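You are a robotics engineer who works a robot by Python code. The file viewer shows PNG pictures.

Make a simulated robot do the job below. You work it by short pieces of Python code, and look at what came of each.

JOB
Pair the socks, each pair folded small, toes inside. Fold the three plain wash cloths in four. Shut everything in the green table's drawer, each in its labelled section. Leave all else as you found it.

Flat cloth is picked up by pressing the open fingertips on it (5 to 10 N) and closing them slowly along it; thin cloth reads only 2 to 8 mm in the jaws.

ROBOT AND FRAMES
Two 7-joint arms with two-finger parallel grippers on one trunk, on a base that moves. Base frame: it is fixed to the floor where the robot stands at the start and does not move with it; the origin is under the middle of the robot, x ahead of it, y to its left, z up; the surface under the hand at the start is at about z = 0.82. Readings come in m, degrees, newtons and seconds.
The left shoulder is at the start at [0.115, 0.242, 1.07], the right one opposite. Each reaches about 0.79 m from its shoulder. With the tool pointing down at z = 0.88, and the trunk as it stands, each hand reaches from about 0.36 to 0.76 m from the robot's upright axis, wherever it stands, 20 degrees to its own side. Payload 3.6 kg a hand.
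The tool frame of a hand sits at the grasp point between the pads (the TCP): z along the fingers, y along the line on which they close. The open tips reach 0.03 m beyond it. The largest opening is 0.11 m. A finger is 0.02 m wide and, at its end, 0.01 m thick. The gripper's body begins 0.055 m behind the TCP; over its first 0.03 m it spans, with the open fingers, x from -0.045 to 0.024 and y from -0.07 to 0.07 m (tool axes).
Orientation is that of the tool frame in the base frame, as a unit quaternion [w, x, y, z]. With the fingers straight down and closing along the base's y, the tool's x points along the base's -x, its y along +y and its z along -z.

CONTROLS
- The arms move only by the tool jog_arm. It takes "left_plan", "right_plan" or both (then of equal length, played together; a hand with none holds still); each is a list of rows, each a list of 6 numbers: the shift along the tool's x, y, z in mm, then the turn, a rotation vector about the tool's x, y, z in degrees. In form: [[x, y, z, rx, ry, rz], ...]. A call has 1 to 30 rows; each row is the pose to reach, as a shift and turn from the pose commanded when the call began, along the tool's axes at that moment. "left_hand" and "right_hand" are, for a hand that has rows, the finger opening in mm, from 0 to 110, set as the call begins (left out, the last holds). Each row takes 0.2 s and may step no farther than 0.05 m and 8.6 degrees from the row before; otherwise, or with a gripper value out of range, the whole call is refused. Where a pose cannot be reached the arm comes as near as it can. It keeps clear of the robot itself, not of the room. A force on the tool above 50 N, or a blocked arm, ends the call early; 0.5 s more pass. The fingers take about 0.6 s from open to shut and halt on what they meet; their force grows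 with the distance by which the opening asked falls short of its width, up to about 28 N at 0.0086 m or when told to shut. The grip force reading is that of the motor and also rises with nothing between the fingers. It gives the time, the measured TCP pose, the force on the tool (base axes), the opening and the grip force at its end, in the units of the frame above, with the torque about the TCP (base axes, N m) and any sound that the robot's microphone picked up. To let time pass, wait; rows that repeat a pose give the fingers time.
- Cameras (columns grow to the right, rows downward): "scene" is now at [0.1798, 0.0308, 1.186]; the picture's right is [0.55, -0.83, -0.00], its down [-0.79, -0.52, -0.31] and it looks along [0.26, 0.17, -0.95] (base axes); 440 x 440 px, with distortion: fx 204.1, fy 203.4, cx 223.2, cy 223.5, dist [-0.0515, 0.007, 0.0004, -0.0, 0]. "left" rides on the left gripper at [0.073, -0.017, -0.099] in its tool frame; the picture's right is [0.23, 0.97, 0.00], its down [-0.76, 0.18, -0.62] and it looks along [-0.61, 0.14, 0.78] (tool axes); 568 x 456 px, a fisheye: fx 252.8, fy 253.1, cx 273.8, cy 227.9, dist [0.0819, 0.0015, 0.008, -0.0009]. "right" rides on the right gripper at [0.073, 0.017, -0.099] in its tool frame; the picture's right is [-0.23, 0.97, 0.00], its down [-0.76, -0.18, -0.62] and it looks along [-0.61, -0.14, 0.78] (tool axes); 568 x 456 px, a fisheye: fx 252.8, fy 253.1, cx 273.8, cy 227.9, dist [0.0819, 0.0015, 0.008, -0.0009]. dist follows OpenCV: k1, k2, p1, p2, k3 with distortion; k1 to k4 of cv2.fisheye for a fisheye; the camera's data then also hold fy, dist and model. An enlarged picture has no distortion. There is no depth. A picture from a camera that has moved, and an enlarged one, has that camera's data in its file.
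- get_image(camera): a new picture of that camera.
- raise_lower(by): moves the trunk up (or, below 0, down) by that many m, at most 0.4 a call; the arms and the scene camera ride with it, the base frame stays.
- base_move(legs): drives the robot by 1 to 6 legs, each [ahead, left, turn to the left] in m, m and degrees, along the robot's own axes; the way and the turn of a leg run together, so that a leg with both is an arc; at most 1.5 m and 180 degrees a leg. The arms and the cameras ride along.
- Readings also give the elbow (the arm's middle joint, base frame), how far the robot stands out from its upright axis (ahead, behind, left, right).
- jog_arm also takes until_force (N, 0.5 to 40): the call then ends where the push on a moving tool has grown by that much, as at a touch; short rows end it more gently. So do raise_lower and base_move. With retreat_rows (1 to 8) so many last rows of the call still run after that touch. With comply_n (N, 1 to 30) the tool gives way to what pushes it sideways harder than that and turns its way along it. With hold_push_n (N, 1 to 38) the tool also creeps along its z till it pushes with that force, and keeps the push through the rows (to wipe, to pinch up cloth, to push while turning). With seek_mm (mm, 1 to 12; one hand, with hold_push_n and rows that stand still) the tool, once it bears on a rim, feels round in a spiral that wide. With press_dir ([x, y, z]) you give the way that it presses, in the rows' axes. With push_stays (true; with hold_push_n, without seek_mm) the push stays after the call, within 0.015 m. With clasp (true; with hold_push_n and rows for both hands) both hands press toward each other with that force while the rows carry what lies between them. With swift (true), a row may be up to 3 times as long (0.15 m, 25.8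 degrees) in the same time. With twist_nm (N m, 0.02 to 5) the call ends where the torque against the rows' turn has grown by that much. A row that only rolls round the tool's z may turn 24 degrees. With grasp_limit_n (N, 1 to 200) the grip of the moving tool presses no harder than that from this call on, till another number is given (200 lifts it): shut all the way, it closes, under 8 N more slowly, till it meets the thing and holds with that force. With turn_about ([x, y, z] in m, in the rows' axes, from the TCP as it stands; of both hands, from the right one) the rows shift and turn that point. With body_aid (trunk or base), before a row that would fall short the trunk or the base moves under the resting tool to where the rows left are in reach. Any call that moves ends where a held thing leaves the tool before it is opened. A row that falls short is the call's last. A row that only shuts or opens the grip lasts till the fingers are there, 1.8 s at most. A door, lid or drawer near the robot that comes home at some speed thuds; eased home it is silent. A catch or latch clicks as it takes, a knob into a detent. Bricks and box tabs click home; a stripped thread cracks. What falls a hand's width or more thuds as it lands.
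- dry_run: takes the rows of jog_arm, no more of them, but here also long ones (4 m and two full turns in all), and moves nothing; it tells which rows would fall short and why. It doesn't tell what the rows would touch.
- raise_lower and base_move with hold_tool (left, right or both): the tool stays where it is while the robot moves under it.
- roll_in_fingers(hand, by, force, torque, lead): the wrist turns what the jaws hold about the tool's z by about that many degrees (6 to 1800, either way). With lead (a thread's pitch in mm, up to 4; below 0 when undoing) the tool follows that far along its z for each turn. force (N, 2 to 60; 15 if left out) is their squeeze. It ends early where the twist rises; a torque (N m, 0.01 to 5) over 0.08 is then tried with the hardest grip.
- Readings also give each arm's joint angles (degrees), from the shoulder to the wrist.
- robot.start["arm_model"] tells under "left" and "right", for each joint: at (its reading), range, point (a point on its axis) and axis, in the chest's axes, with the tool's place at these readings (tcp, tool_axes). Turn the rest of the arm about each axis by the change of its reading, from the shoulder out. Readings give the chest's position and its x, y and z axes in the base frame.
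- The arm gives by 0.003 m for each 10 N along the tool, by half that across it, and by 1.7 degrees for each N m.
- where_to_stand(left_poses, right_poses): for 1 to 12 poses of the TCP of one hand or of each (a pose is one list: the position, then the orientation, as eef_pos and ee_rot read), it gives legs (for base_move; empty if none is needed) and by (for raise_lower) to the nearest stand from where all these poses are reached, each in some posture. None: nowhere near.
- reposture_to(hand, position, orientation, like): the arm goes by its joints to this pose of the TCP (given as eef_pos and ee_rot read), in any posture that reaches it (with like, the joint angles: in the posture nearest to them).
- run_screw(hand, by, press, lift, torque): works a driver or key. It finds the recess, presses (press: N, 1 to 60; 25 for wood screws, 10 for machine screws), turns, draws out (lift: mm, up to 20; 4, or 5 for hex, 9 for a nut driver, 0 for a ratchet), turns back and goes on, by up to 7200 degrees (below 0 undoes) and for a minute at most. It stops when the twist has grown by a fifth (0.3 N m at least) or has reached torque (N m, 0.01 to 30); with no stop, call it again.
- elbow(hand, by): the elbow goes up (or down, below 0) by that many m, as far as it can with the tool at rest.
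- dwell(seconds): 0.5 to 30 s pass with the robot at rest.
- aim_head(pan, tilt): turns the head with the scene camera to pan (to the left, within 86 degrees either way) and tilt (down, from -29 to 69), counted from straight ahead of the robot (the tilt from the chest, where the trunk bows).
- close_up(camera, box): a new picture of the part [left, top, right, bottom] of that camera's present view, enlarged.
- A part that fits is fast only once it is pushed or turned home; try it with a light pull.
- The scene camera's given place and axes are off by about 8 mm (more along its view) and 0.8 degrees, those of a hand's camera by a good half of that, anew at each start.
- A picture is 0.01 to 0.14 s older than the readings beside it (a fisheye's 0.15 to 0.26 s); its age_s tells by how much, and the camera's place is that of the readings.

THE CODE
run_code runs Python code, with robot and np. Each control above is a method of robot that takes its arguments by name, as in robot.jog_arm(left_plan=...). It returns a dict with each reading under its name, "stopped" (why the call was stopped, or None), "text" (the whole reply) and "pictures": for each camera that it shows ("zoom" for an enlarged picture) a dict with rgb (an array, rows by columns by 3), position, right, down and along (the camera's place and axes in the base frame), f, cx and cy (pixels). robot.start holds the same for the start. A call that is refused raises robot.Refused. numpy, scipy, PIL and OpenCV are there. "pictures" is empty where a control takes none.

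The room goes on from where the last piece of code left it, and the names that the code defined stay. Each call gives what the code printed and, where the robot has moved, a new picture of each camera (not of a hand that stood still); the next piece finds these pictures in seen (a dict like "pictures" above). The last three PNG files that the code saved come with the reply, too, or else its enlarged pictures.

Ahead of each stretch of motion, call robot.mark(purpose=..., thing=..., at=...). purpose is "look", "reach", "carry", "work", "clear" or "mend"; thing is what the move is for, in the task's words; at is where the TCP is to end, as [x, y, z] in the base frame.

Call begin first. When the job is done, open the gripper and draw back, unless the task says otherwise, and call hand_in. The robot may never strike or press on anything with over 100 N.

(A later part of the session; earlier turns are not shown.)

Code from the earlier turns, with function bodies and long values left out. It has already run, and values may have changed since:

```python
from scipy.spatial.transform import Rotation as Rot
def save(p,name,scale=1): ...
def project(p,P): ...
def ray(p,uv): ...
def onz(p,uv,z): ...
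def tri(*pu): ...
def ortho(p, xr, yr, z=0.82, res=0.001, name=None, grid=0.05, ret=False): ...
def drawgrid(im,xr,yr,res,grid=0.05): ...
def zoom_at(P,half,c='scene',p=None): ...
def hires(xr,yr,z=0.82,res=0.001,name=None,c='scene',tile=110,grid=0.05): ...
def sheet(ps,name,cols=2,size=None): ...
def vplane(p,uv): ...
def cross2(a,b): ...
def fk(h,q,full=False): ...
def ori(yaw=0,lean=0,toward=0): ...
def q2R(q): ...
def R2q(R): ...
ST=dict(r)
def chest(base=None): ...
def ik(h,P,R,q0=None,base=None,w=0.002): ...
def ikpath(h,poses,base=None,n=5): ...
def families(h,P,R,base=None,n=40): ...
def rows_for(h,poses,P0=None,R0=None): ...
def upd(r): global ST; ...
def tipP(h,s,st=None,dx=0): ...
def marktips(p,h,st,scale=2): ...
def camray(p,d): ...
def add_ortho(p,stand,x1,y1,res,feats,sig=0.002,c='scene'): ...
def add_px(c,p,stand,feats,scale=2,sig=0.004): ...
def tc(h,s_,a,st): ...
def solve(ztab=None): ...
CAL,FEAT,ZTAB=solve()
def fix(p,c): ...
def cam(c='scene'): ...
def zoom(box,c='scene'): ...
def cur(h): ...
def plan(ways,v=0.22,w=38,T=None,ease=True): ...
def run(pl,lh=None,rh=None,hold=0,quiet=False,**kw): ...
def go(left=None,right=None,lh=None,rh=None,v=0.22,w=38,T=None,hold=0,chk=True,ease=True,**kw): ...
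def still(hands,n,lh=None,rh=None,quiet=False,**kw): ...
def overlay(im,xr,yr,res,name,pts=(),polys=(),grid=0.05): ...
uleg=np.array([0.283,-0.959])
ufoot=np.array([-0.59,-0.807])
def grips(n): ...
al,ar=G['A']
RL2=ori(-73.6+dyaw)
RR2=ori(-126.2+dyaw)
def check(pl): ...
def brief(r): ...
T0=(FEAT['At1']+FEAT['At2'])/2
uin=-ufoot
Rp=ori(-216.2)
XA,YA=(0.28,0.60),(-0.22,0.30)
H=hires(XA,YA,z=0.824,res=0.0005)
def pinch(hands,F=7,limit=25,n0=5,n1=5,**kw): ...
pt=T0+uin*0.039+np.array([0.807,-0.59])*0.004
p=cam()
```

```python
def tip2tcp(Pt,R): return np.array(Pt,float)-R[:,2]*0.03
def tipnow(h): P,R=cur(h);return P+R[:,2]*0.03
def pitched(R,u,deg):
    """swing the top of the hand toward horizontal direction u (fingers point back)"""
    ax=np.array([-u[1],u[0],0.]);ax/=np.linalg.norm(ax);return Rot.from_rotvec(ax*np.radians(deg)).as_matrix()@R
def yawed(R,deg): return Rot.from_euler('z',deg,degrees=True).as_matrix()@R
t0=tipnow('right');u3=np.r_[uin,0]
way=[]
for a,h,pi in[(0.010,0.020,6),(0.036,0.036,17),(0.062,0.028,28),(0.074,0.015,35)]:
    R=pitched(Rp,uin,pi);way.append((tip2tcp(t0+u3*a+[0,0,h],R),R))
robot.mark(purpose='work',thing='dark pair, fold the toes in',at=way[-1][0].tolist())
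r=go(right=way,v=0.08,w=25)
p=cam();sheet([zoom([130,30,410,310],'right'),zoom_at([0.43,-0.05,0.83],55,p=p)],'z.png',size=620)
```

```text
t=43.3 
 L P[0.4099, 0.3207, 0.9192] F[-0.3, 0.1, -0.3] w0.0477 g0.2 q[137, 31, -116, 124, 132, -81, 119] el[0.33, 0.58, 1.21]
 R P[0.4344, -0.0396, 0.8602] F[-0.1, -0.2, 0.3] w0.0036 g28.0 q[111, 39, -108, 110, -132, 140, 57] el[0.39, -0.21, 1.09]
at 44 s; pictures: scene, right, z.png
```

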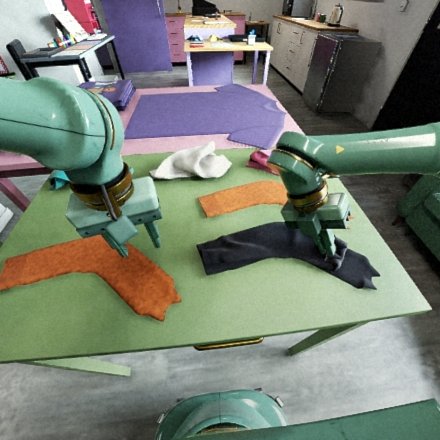

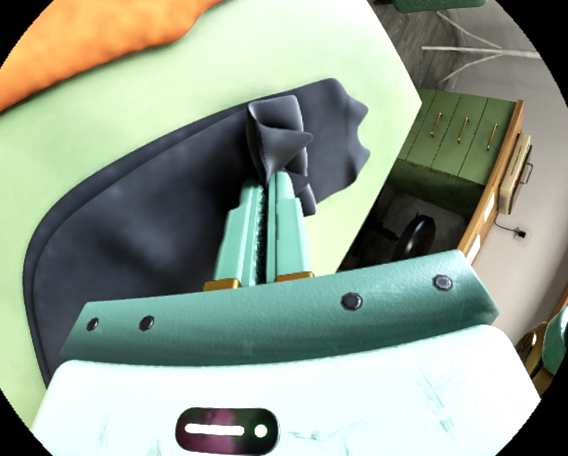

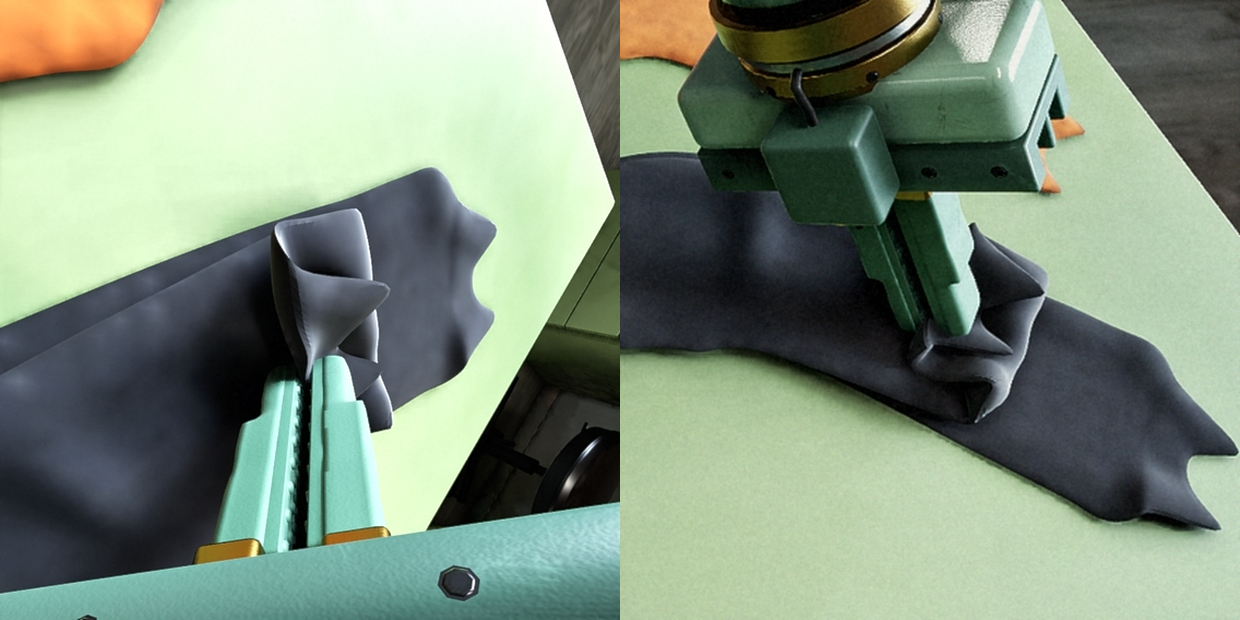

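```python
robot.mark(purpose='clear',thing='dark pair, upper toe',at=[0.45,-0.02,0.89])
r=still(['right'],1,rh=16,quiet=True)
P,R=cur('right');t1=tipnow('right')
R1=pitched(Rp,uin,25)
r=go(right=[(tip2tcp(t1+u3*0.025+[0,0,0.006],R),R),(tip2tcp(t1+u3*0.03+[0,0,0.035],R1),R1),(tip2tcp(t0+u3*0.0+[0,0,0.035],Rp),Rp)],v=0.1,w=35)
H=hires(XA,YA,z=0.824,res=0.0005);overlay(H,XA,YA,0.0005,'h.png',[t0])
p=cam();sheet([zoom([130,30,410,310],'right'),zoom_at([0.43,-0.05,0.83],55,p=p)],'z.png',size=620)
```

```text
t=47.4 
 L P[0.4096, 0.3207, 0.9193] F[-0.4, -0.2, -0.4] w0.0477 g0.0 q[137, 31, -116, 124, 132, -81, 119] el[0.33, 0.58, 1.21]
 R P[0.3806, -0.1133, 0.8889] F[-0.2, 0.1, 0.1] w0.0155 g0.1 q[102, 82, -85, 139, -125, 112, 61] el[0.22, -0.35, 1.07]
at 47 s; pictures: scene, right, h.png, z.png
```

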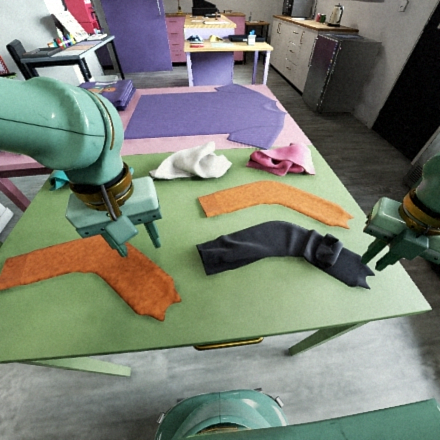

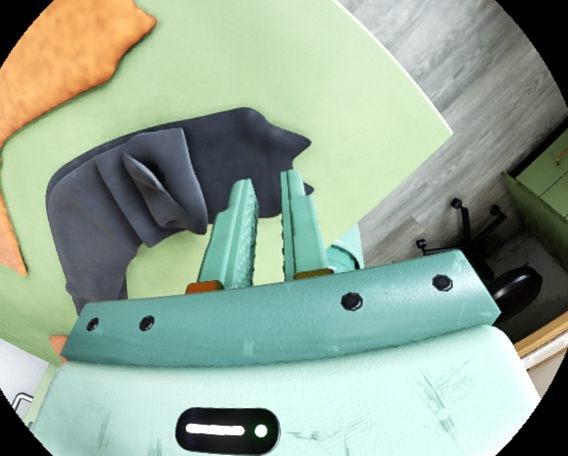

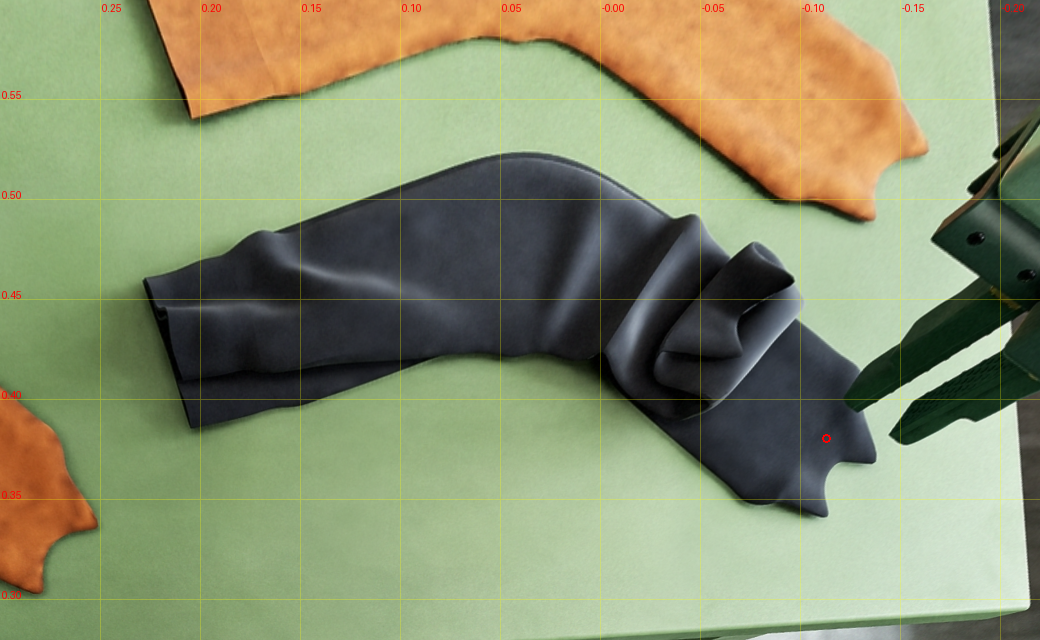

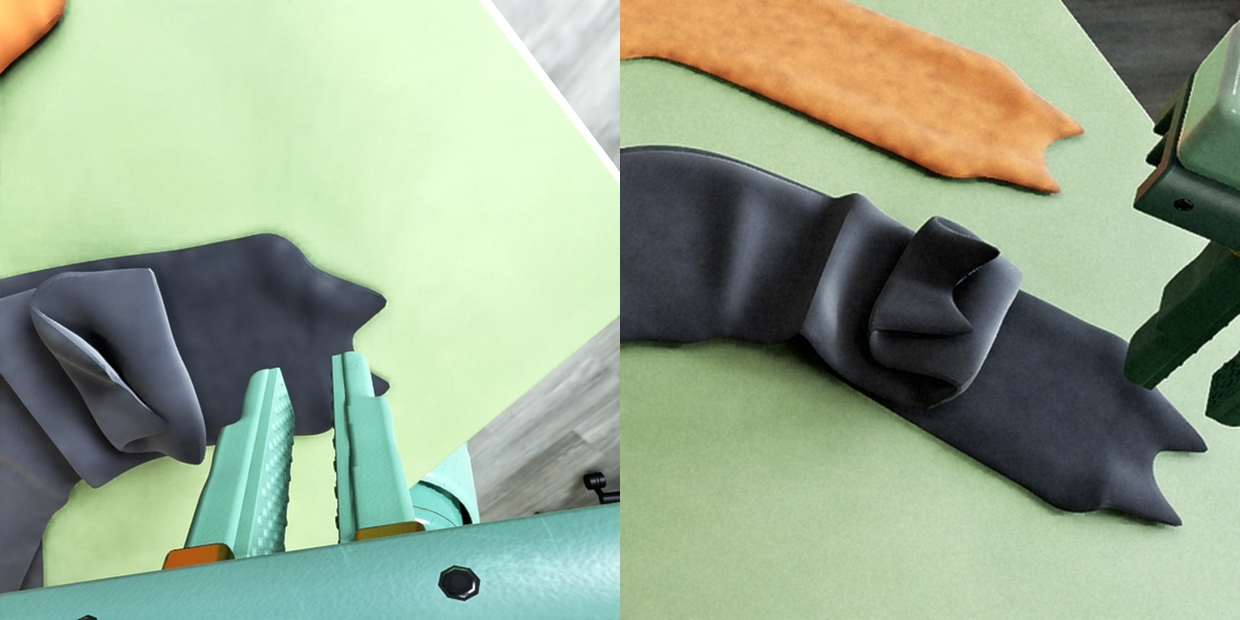

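```python
T1=np.array([0.3555,-0.1255]);pt=T1+uin*0.024
Re=pitched(Rp,uin,-3)
robot.mark(purpose='reach',thing='dark pair, lower toe',at=[*pt,0.851])
r=go(right=[(tip2tcp([*pt,0.827],Re),Re)],rh=30,v=0.1,quiet=True)
robot.mark(purpose='work',thing='dark pair, pinch up the lower toe',at=[*pt,0.851])
r=pinch(['right'],F=7)
p=cam();sheet([zoom([170,70,390,290],'right'),zoom_at([*pt,0.83],40,p=p)],'z.png',size=620)
```

```text
pressed [([0.3693, -0.1075, 0.8519], [-0.6, -0.7, 7.4])]
t=51.7 
 L P[0.4094, 0.3211, 0.9193] F[-0.4, -0.5, -0.2] w0.0477 g0.1 q[137, 31, -116, 124, 132, -81, 119] el[0.33, 0.58, 1.21]
 R P[0.3696, -0.1072, 0.8517] F[0.9, 1.3, 6.8] w0.0036 g25.8 q[96, 84, -87, 143, -128, 100, 68] el[0.2, -0.36, 1.06]
at 52 s; pictures: scene, right, z.png
```

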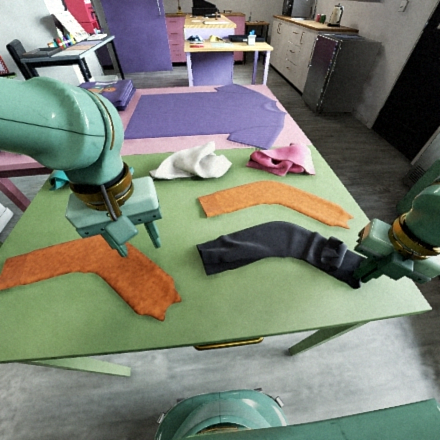

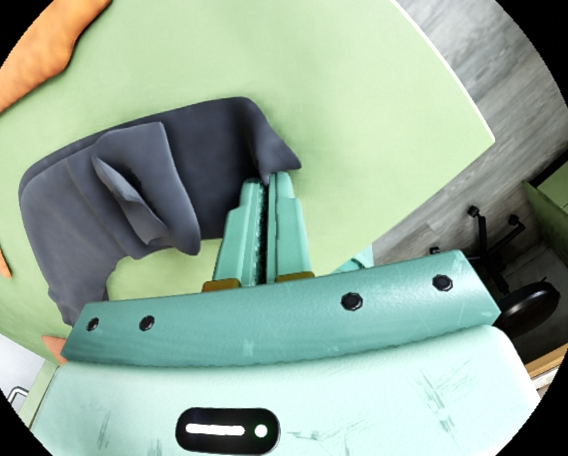

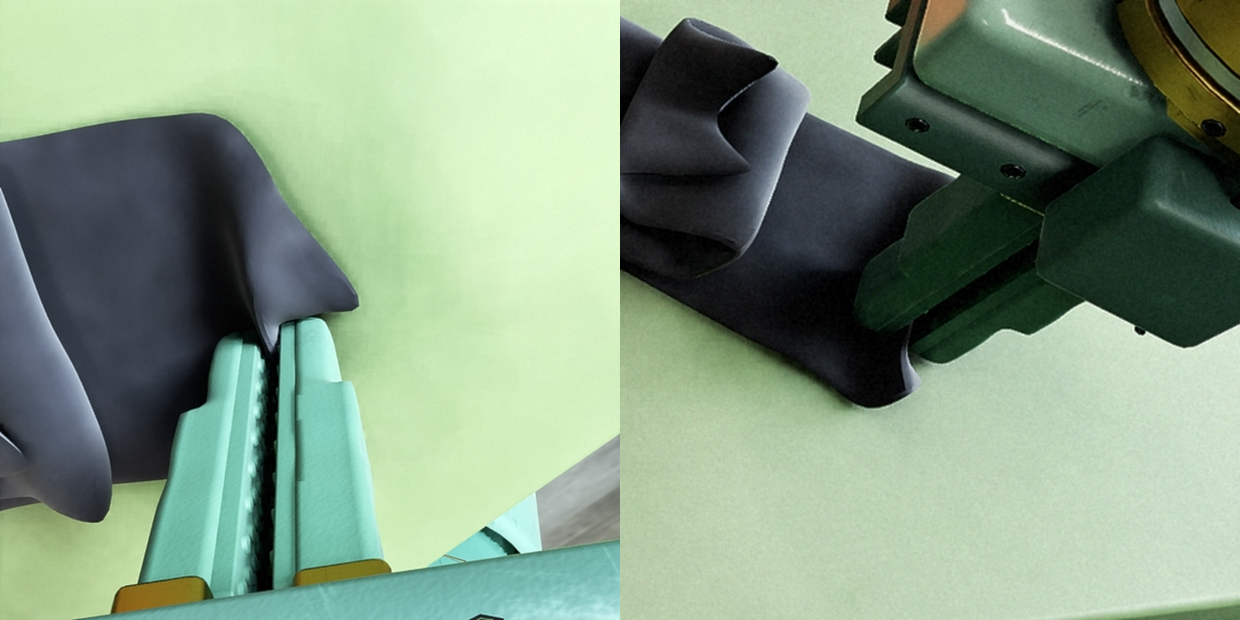

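```python
t0=tipnow('right');way=[]
for a,h,pi in[(0.008,0.022,5),(0.035,0.044,16),(0.063,0.041,28),(0.080,0.030,35)]:
    R=pitched(Rp,uin,pi);way.append((tip2tcp(t0+u3*a+[0,0,h],R),R))
robot.mark(purpose='work',thing='dark pair, fold the lower toe in',at=way[-1][0].tolist())
r=go(right=way,v=0.08,w=25)
p=cam();za=[zoom([130,30,410,310],'right'),zoom_at([0.43,-0.05,0.83],55,p=p)]
sheet(za,'z.png',size=620)
```

```text
t=55.1 
 L P[0.4096, 0.3207, 0.9194] F[-0.4, -0.3, -0.2] w0.0477 g0.1 q[136, 31, -116, 124, 131, -81, 119] el[0.33, 0.58, 1.21]
 R P[0.4276, -0.0276, 0.8729] F[0.5, -0.5, 0.0] w0.0036 g25.7 q[112, 38, -106, 111, -131, 141, 58] el[0.4, -0.21, 1.09]
at 55 s; pictures: scene, right, z.png
```

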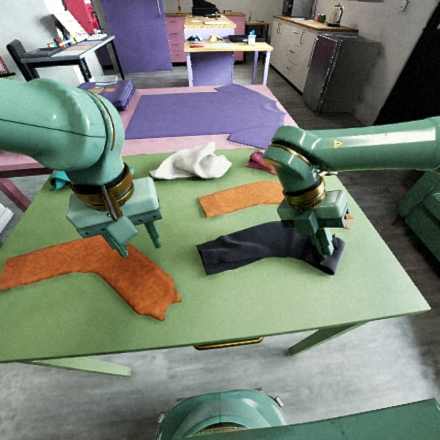

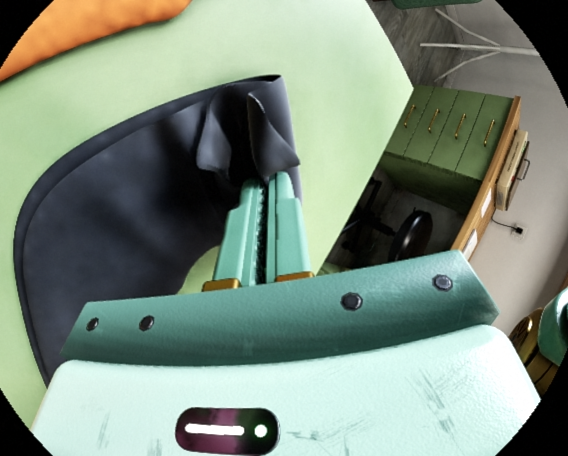

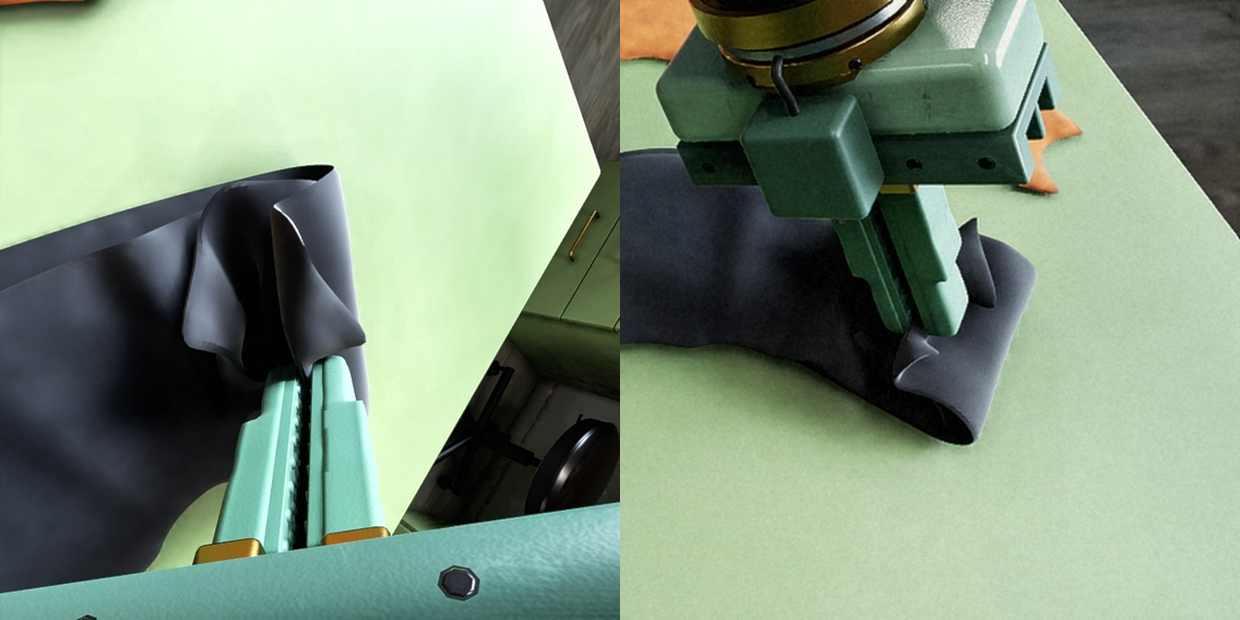

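```python
robot.mark(purpose='clear',thing='dark pair, lower toe',at=[0.42,-0.06,0.89])
r=still(['right'],1,rh=14,quiet=True)
P,R=cur('right');t1=tipnow('right');R1=pitched(Rp,uin,25);R2=pitched(Rp,uin,-8)
r=go(right=[(tip2tcp(t1+u3*0.018+[0,0,0.008],R),R),(tip2tcp(t1+u3*0.015+[0,0,0.028],R1),R1),(tip2tcp(t0+u3*0.055+[0,0,0.05],R2),R2)],v=0.1,w=35)
H=hires(XA,YA,z=0.824,res=0.0005);overlay(H,XA,YA,0.0005,'h.png',[t0])
p=cam();sheet([zoom([130,30,410,310],'right'),zoom_at([0.43,-0.05,0.83],55,p=p)],'z.png',size=620)
```

```text
t=57.7 
 L P[0.4096, 0.3207, 0.9193] F[-0.6, -0.3, -0.6] w0.0477 g0.0 q[136, 31, -116, 124, 131, -81, 119] el[0.33, 0.58, 1.21]
 R P[0.4008, -0.0652, 0.9018] F[0.5, 0.2, 0.0] w0.0145 g0.1 q[98, 75, -77, 139, -122, 106, 70] el[0.25, -0.34, 1.06]
at 58 s; pictures: scene, right, h.png, z.png
```

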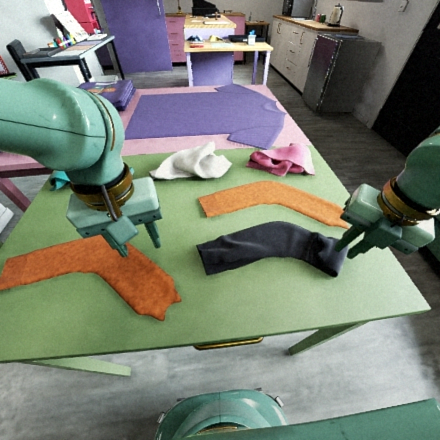

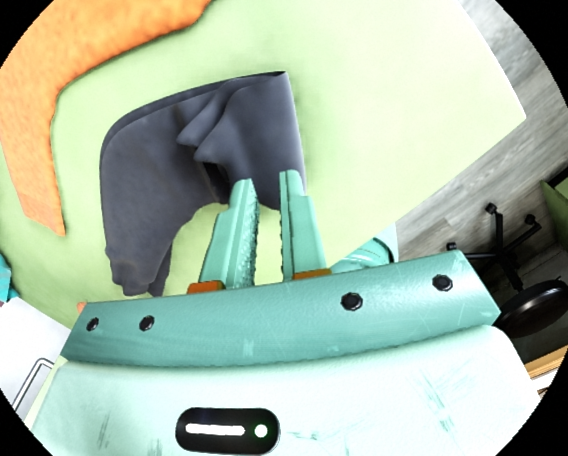

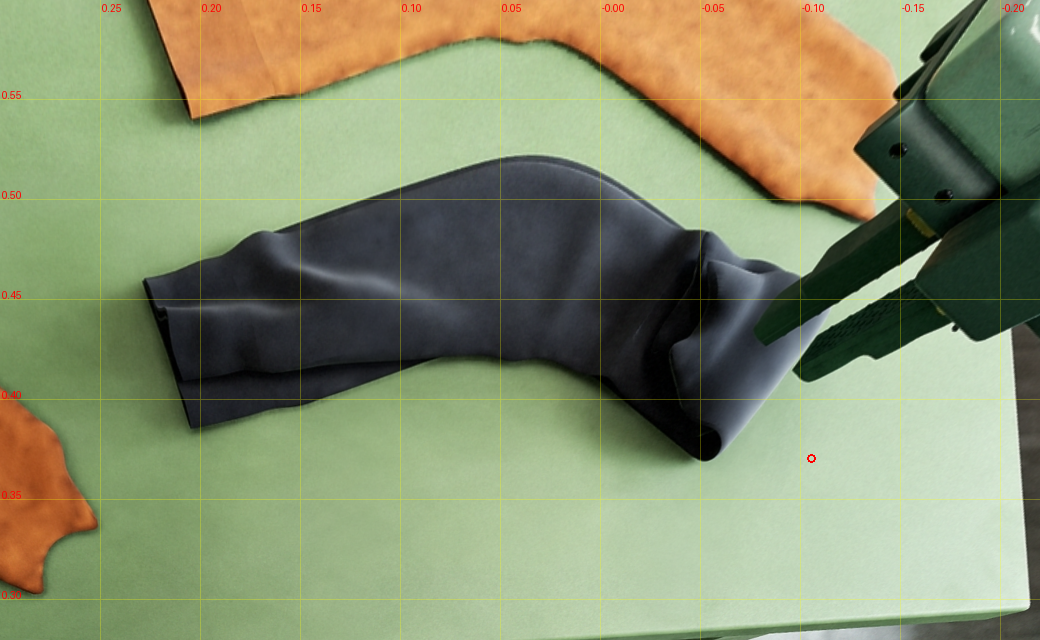

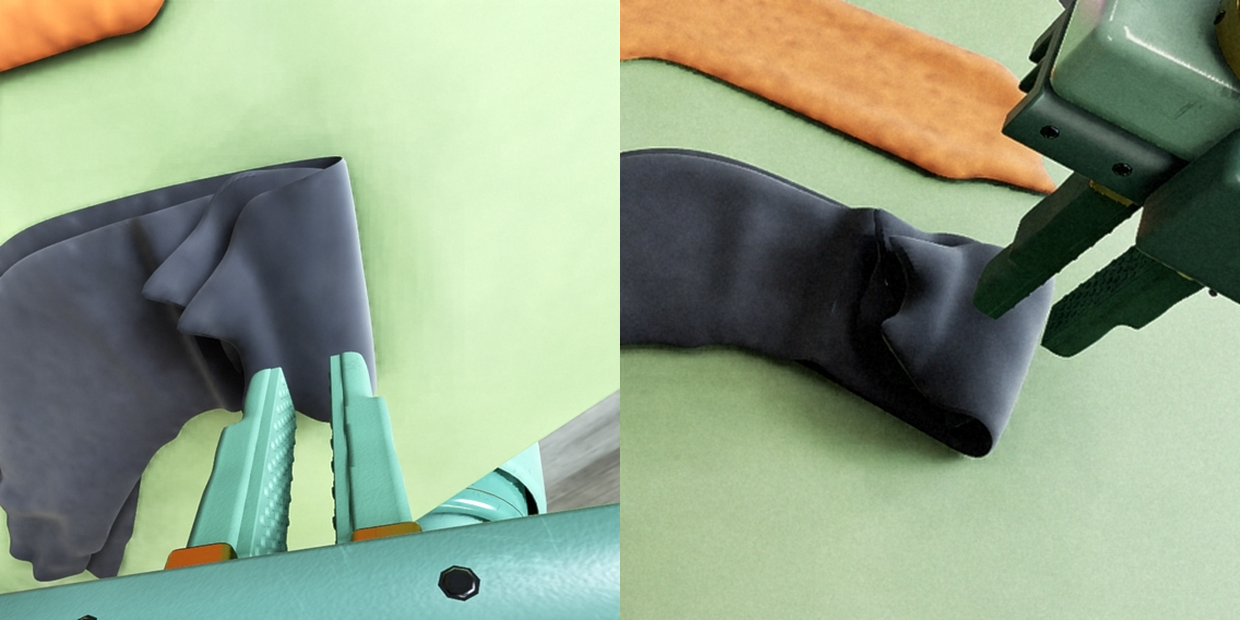

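```python
pr=cam('right');print(onz(pr,[[287,72],[303,190]],0.826))
E=np.array([0.403,-0.079]);pt=E+uin*0.013
Re=pitched(Rp,uin,-11)
robot.mark(purpose='reach',thing='dark pair, folded toe end',at=[*pt,0.855])
r=go(right=[(tip2tcp([*pt,0.855],Re),Re),(tip2tcp([*pt,0.832],Re),Re)],rh=42,v=0.08)
p=cam();za=[zoom([170,70,390,290],'right'),zoom_at([*pt,0.83],40,p=p)]
sheet(za,'z.png',size=620)
```

```text
[[ 0.4394 -0.1078  0.826 ]
 [ 0.3738 -0.0539  0.826 ]]
t=59.0 
 L P[0.4097, 0.3208, 0.9193] F[-0.4, -0.1, -0.6] w0.0477 g0.2 q[136, 31, -116, 124, 131, -81, 119] el[0.33, 0.58, 1.21]
 R P[0.4077, -0.0734, 0.8613] F[0.3, -0.1, 0.4] w0.0424 g0.0 q[90, 78, -79, 138, -125, 94, 71] el[0.23, -0.35, 1.05]
at 59 s; pictures: scene, right, z.png
```

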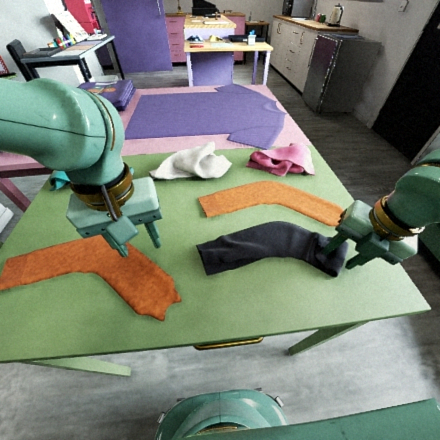

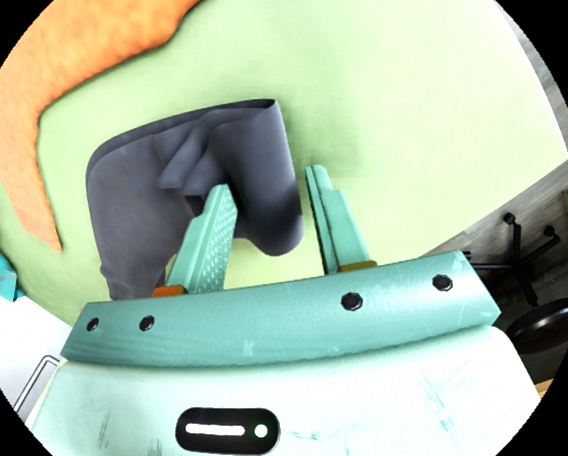

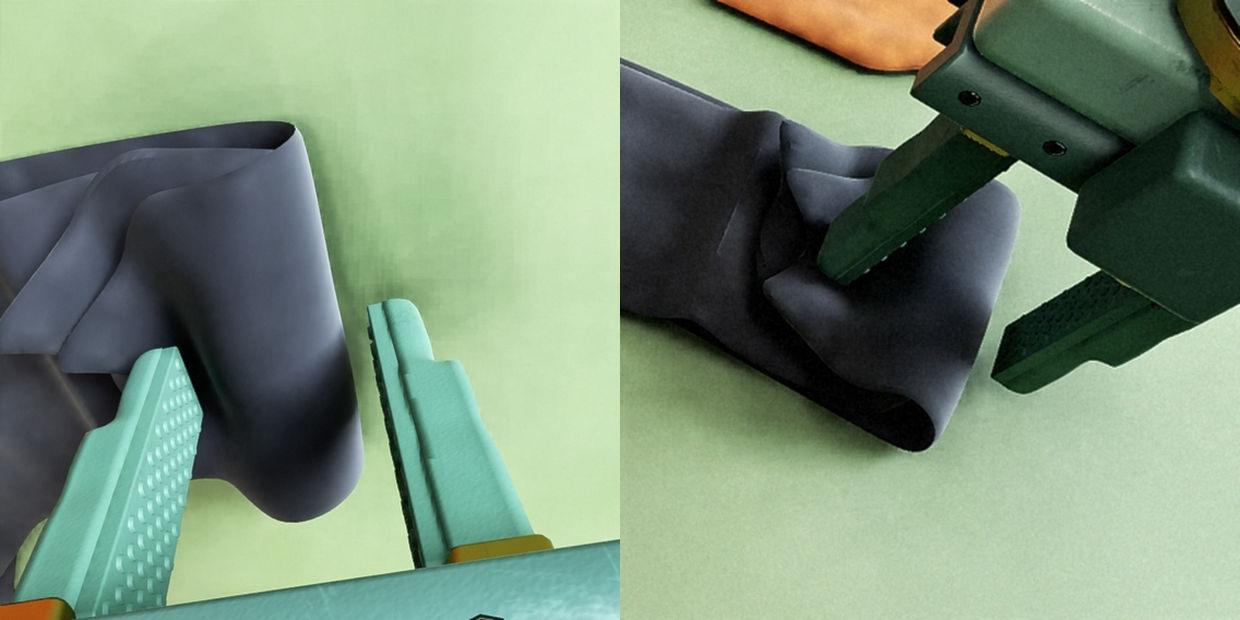

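```python
robot.mark(purpose='work',thing='dark pair, grip the folded toe end',at=[*pt,0.855])
r=pinch(['right'],F=6)
p=cam();za=[zoom([170,70,390,290],'right'),zoom_at([*pt,0.83],40,p=p)]
sheet(za,'z.png',size=620)
H=hires(XA,YA,z=0.824,res=0.0005);overlay(H,XA,YA,0.0005,'h.png',[tipnow('right')])
```

```text
pressed [([0.4083, -0.0722, 0.855], [-0.5, -2.4, 7.3])]
t=63.4 
 L P[0.4096, 0.3207, 0.9196] F[-0.6, 0.1, -0.4] w0.0477 g0.1 q[136, 31, -116, 124, 131, -81, 119] el[0.33, 0.58, 1.21]
 R P[0.4085, -0.0713, 0.8555] F[0.9, 2.0, 6.8] w0.0067 g23.4 q[89, 78, -80, 138, -126, 93, 72] el[0.23, -0.35, 1.05]
at 63 s; pictures: scene, right, z.png, h.png
```

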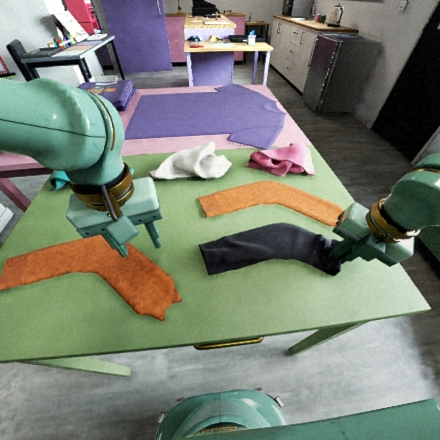

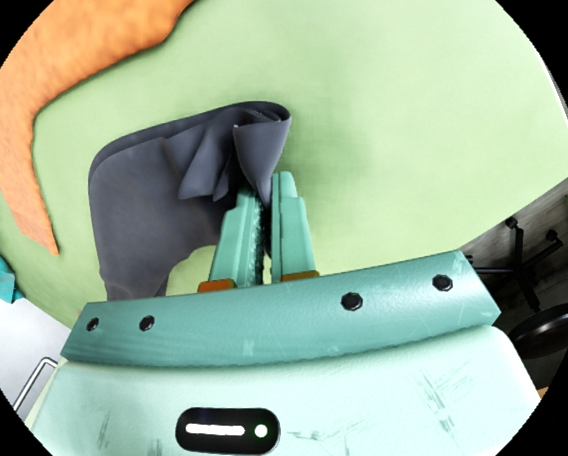

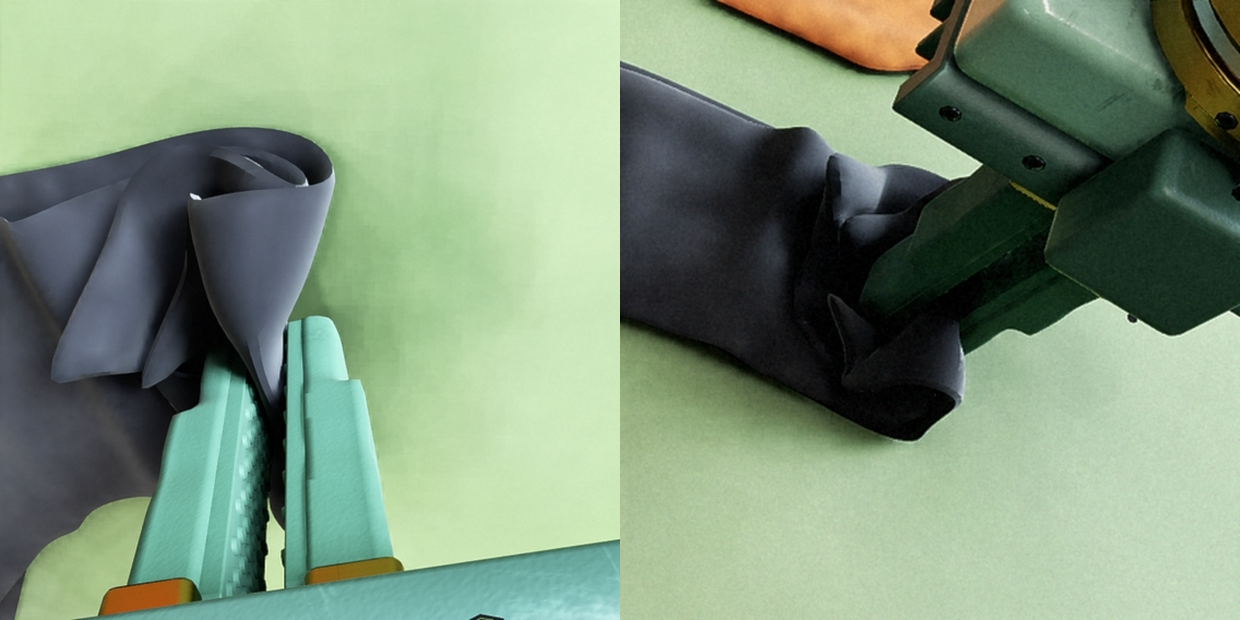

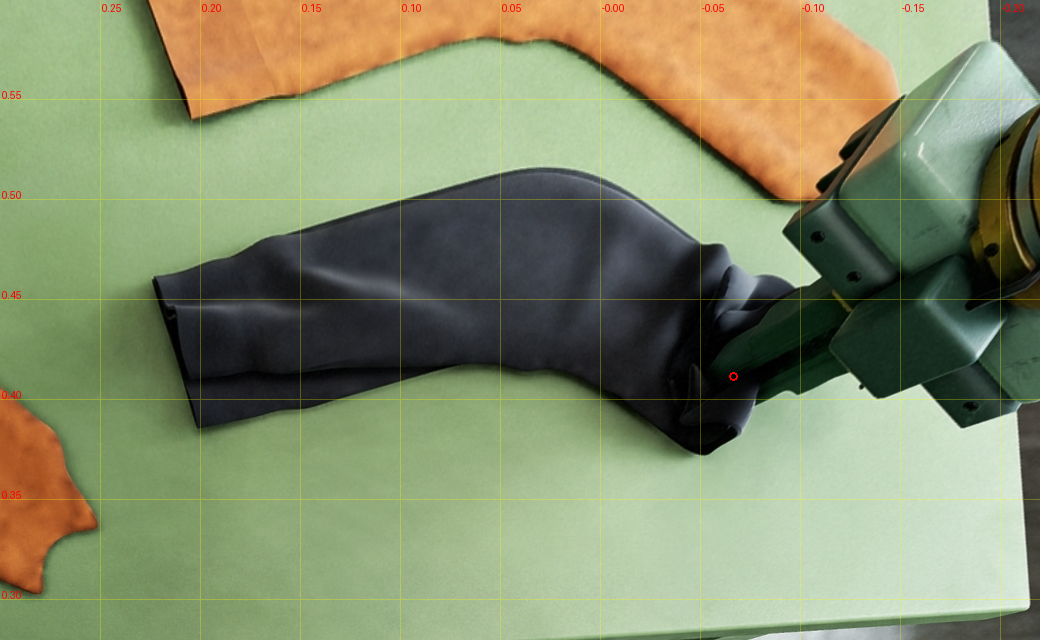

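```python
t0=tipnow('right');Q=np.array([0.4535,0.0845]);d=Q-t0[:2];way=[]
for f,h,pi,yw in[(0.06,0.03,-3,3),(0.27,0.063,8,14),(0.55,0.072,20,27),(0.84,0.05,30,40),(1.0,0.02,35,46)]:
    Rb=yawed(Rp,yw);uu=Rot.from_euler('z',yw,degrees=True).apply(u3)[:2];R=pitched(Rb,uu,pi)
    way.append((tip2tcp(np.r_[t0[:2]+d*f,t0[2]+h],R),R))
robot.mark(purpose='work',thing='dark pair, roll the toe end over the heel',at=way[-1][0].tolist())
Rl=cur('left')[1]
r=go(right=way,left=[([0.41,0.34+0.02*i,0.92],Rl) for i in range(5)],v=0.10,w=30)
p=cam();za=[zoom([130,30,410,310],'right'),zoom_at([0.45,0.06,0.83],55,p=p)]
sheet(za,'z.png',size=620)
```

```text
t=66.5 
 L P[0.4101, 0.4201, 0.9197] F[-0.5, 0.0, -0.2] w0.0477 g0.0 q[139, 50, -121, 128, 130, -88, 108] el[0.27, 0.67, 1.18]
 R P[0.4504, 0.1009, 0.8682] F[0.3, -0.1, 0.2] w0.0063 g25.5 q[116, 11, -109, 106, -136, 134, 37] el[0.43, -0.07, 1.12]
at 67 s; pictures: scene, right, left, z.png
```

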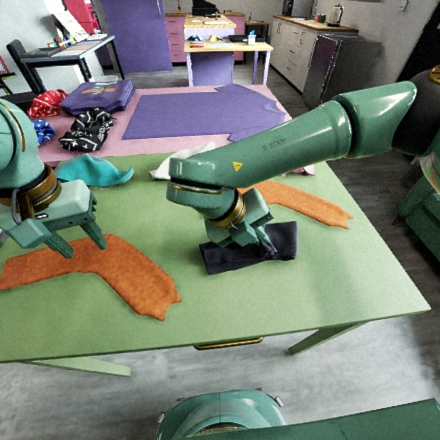

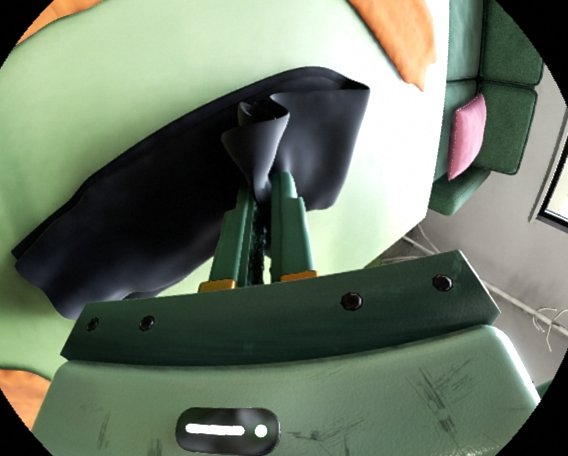

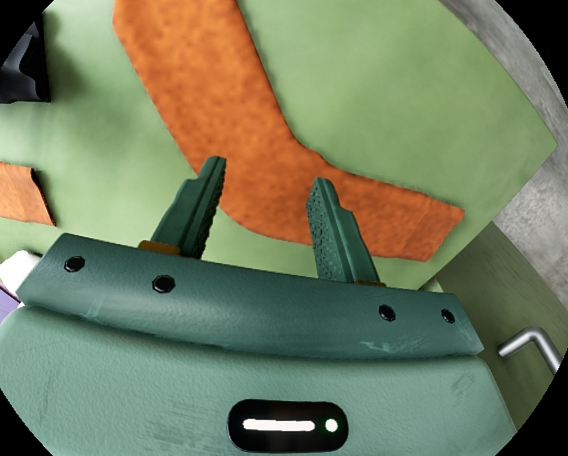

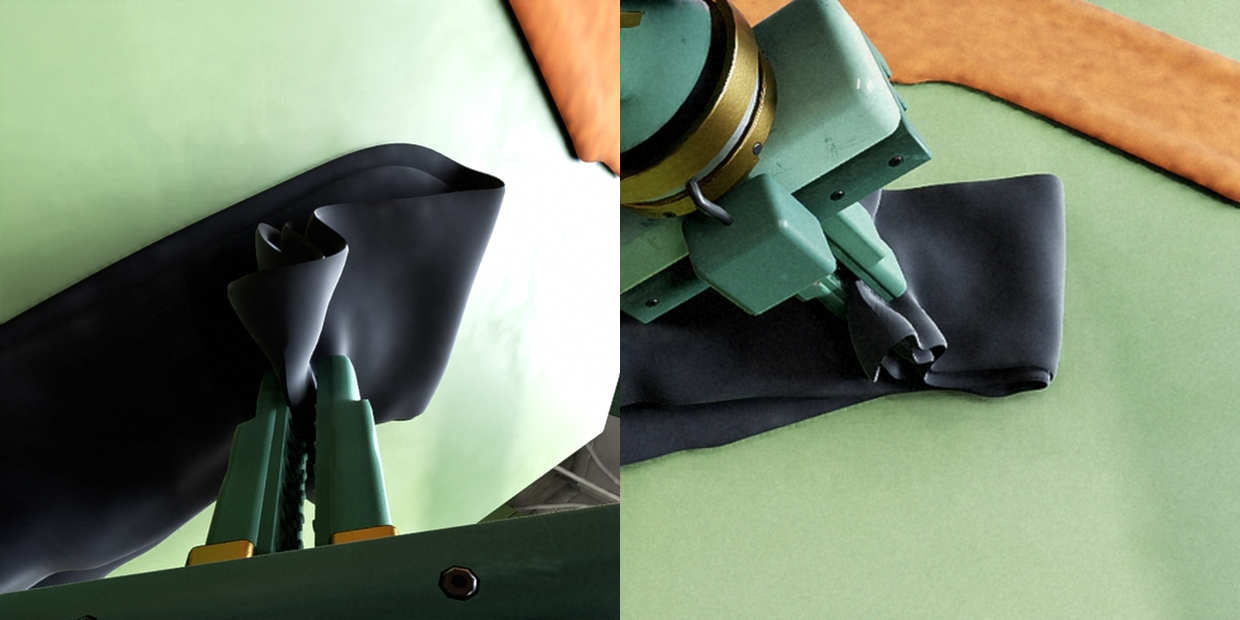

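```python
robot.mark(purpose='clear',thing='dark pair, rolled end',at=[0.53,-0.10,0.93])
r=still(['right'],1,rh=18,quiet=True)
P,R=cur('right');t1=tipnow('right');ul=np.array([-0.17,0.985,0]);R1=pitched(yawed(Rp,46),ul[:2],22)
Pl,Rl=cur('left')
r=go(right=[(tip2tcp(t1+ul*0.018+[0,0,0.008],R),R),(tip2tcp(t1+ul*0.018+[0,0,0.04],R1),R1),([0.50,-0.02,0.93],ori(-145)),([0.534,-0.115,0.91],ori(-126.2))],
     left=[(Pl,Rl),(Pl,Rl),([0.41,0.34,0.915],ori(13)),([0.42,0.225,0.90],ori(13))],v=0.14,w=35)
H=hires(XA,YA,z=0.824,res=0.0005);overlay(H,XA,YA,0.0005,'h.png',[])
p=cam();za=[zoom([60,20,380,340],'left'),zoom_at([0.45,0.1,0.83],55,p=p)]
sheet(za,'z.png',size=620)
```

```text
t=70.6 
 L P[0.4195, 0.2255, 0.8996] F[-0.5, 0.2, 0.0] w0.0477 g0.1 q[132, 13, -113, 112, 132, -78, 121] el[0.37, 0.49, 1.2]
 R P[0.5336, -0.1152, 0.9103] F[0.1, 0.0, -0.2] w0.0185 g0.0 q[116, 61, -98, 104, -120, 109, -43] el[0.31, -0.3, 1.1]
at 71 s; pictures: scene, right, left, h.png, z.png
```

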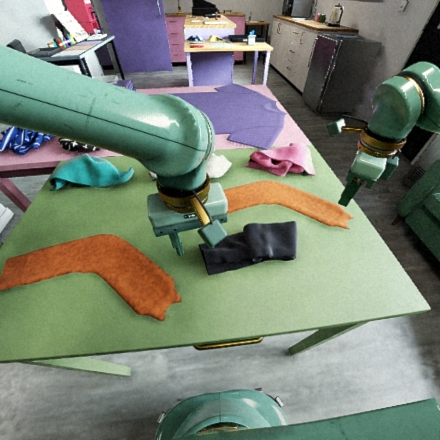

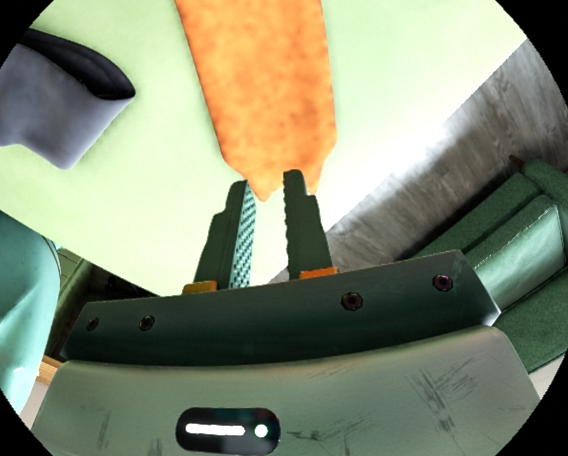

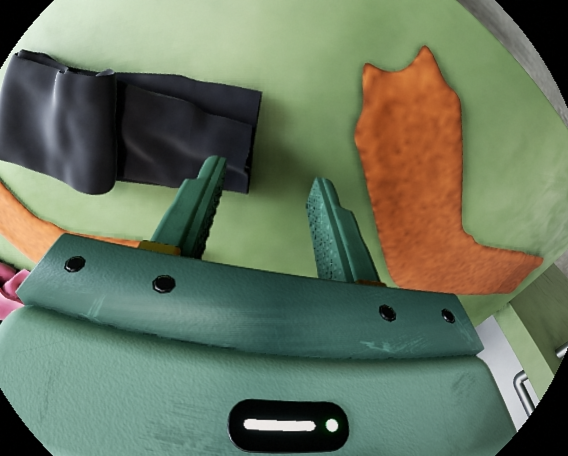

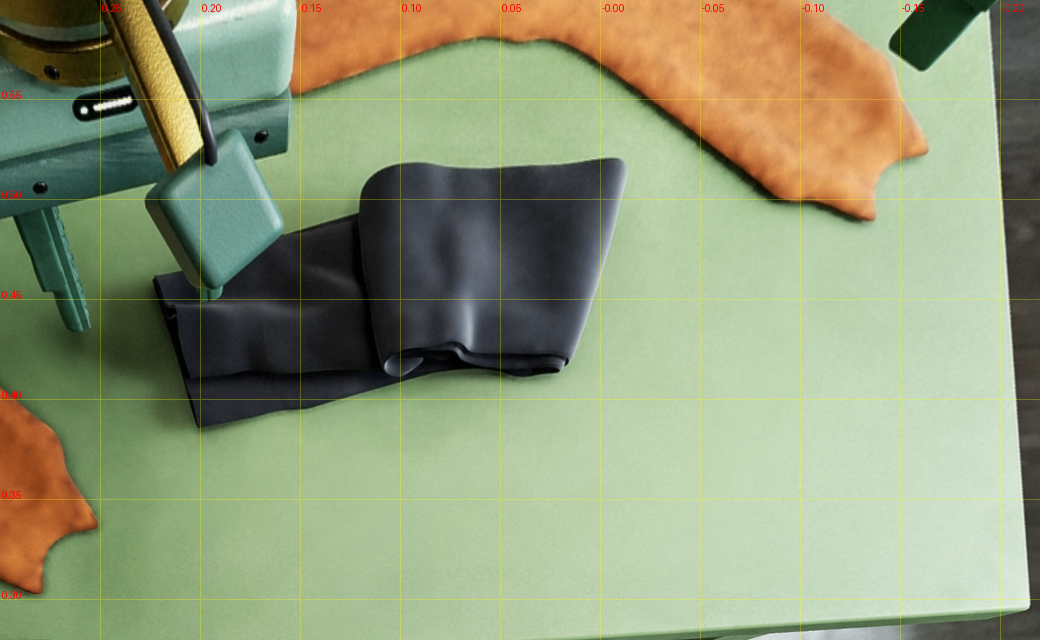

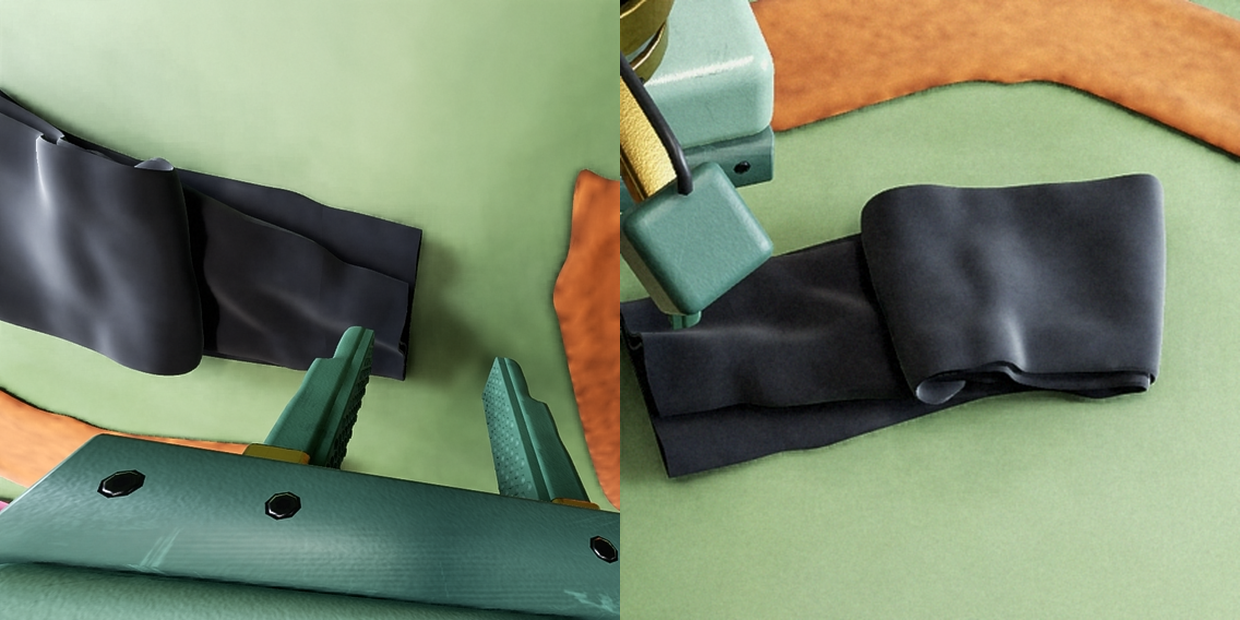

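```python
Ec=np.array([0.431,0.214]);pt=Ec+uleg*0.017
Rc=ori(16.4);Re=pitched(Rc,uleg,-6)
robot.mark(purpose='reach',thing='dark pair, cuffs',at=[*pt,0.852])
r=go(left=[(tip2tcp([*pt,0.85],Re),Re),(tip2tcp([*pt,0.828],Re),Re)],lh=42,v=0.1,quiet=True)
robot.mark(purpose='work',thing='dark pair, pinch up the cuffs',at=[*pt,0.852])
r=pinch(['left'],F=7)
p=cam();za=[zoom([160,70,380,290],'left'),zoom_at([*pt,0.83],40,p=p)]
sheet(za,'z.png',size=620)
H=hires(XA,YA,z=0.824,res=0.0005);overlay(H,XA,YA,0.0005,'h.png',[tipnow('left')])
```

```text
pressed [([0.4363, 0.1995, 0.8502], [0.1, 0.2, 9.1])]
t=75.3 
 L P[0.4359, 0.1985, 0.8504] F[-0.2, 0.4, 6.6] w0.0053 g26.0 q[123, 11, -114, 109, 118, -70, 125] el[0.39, 0.48, 1.16]
 R P[0.5334, -0.115, 0.9106] F[0.1, 0.0, 0.0] w0.0185 g0.1 q[116, 61, -98, 104, -120, 109, -43] el[0.31, -0.3, 1.1]
at 75 s; pictures: scene, left, z.png, h.png
```

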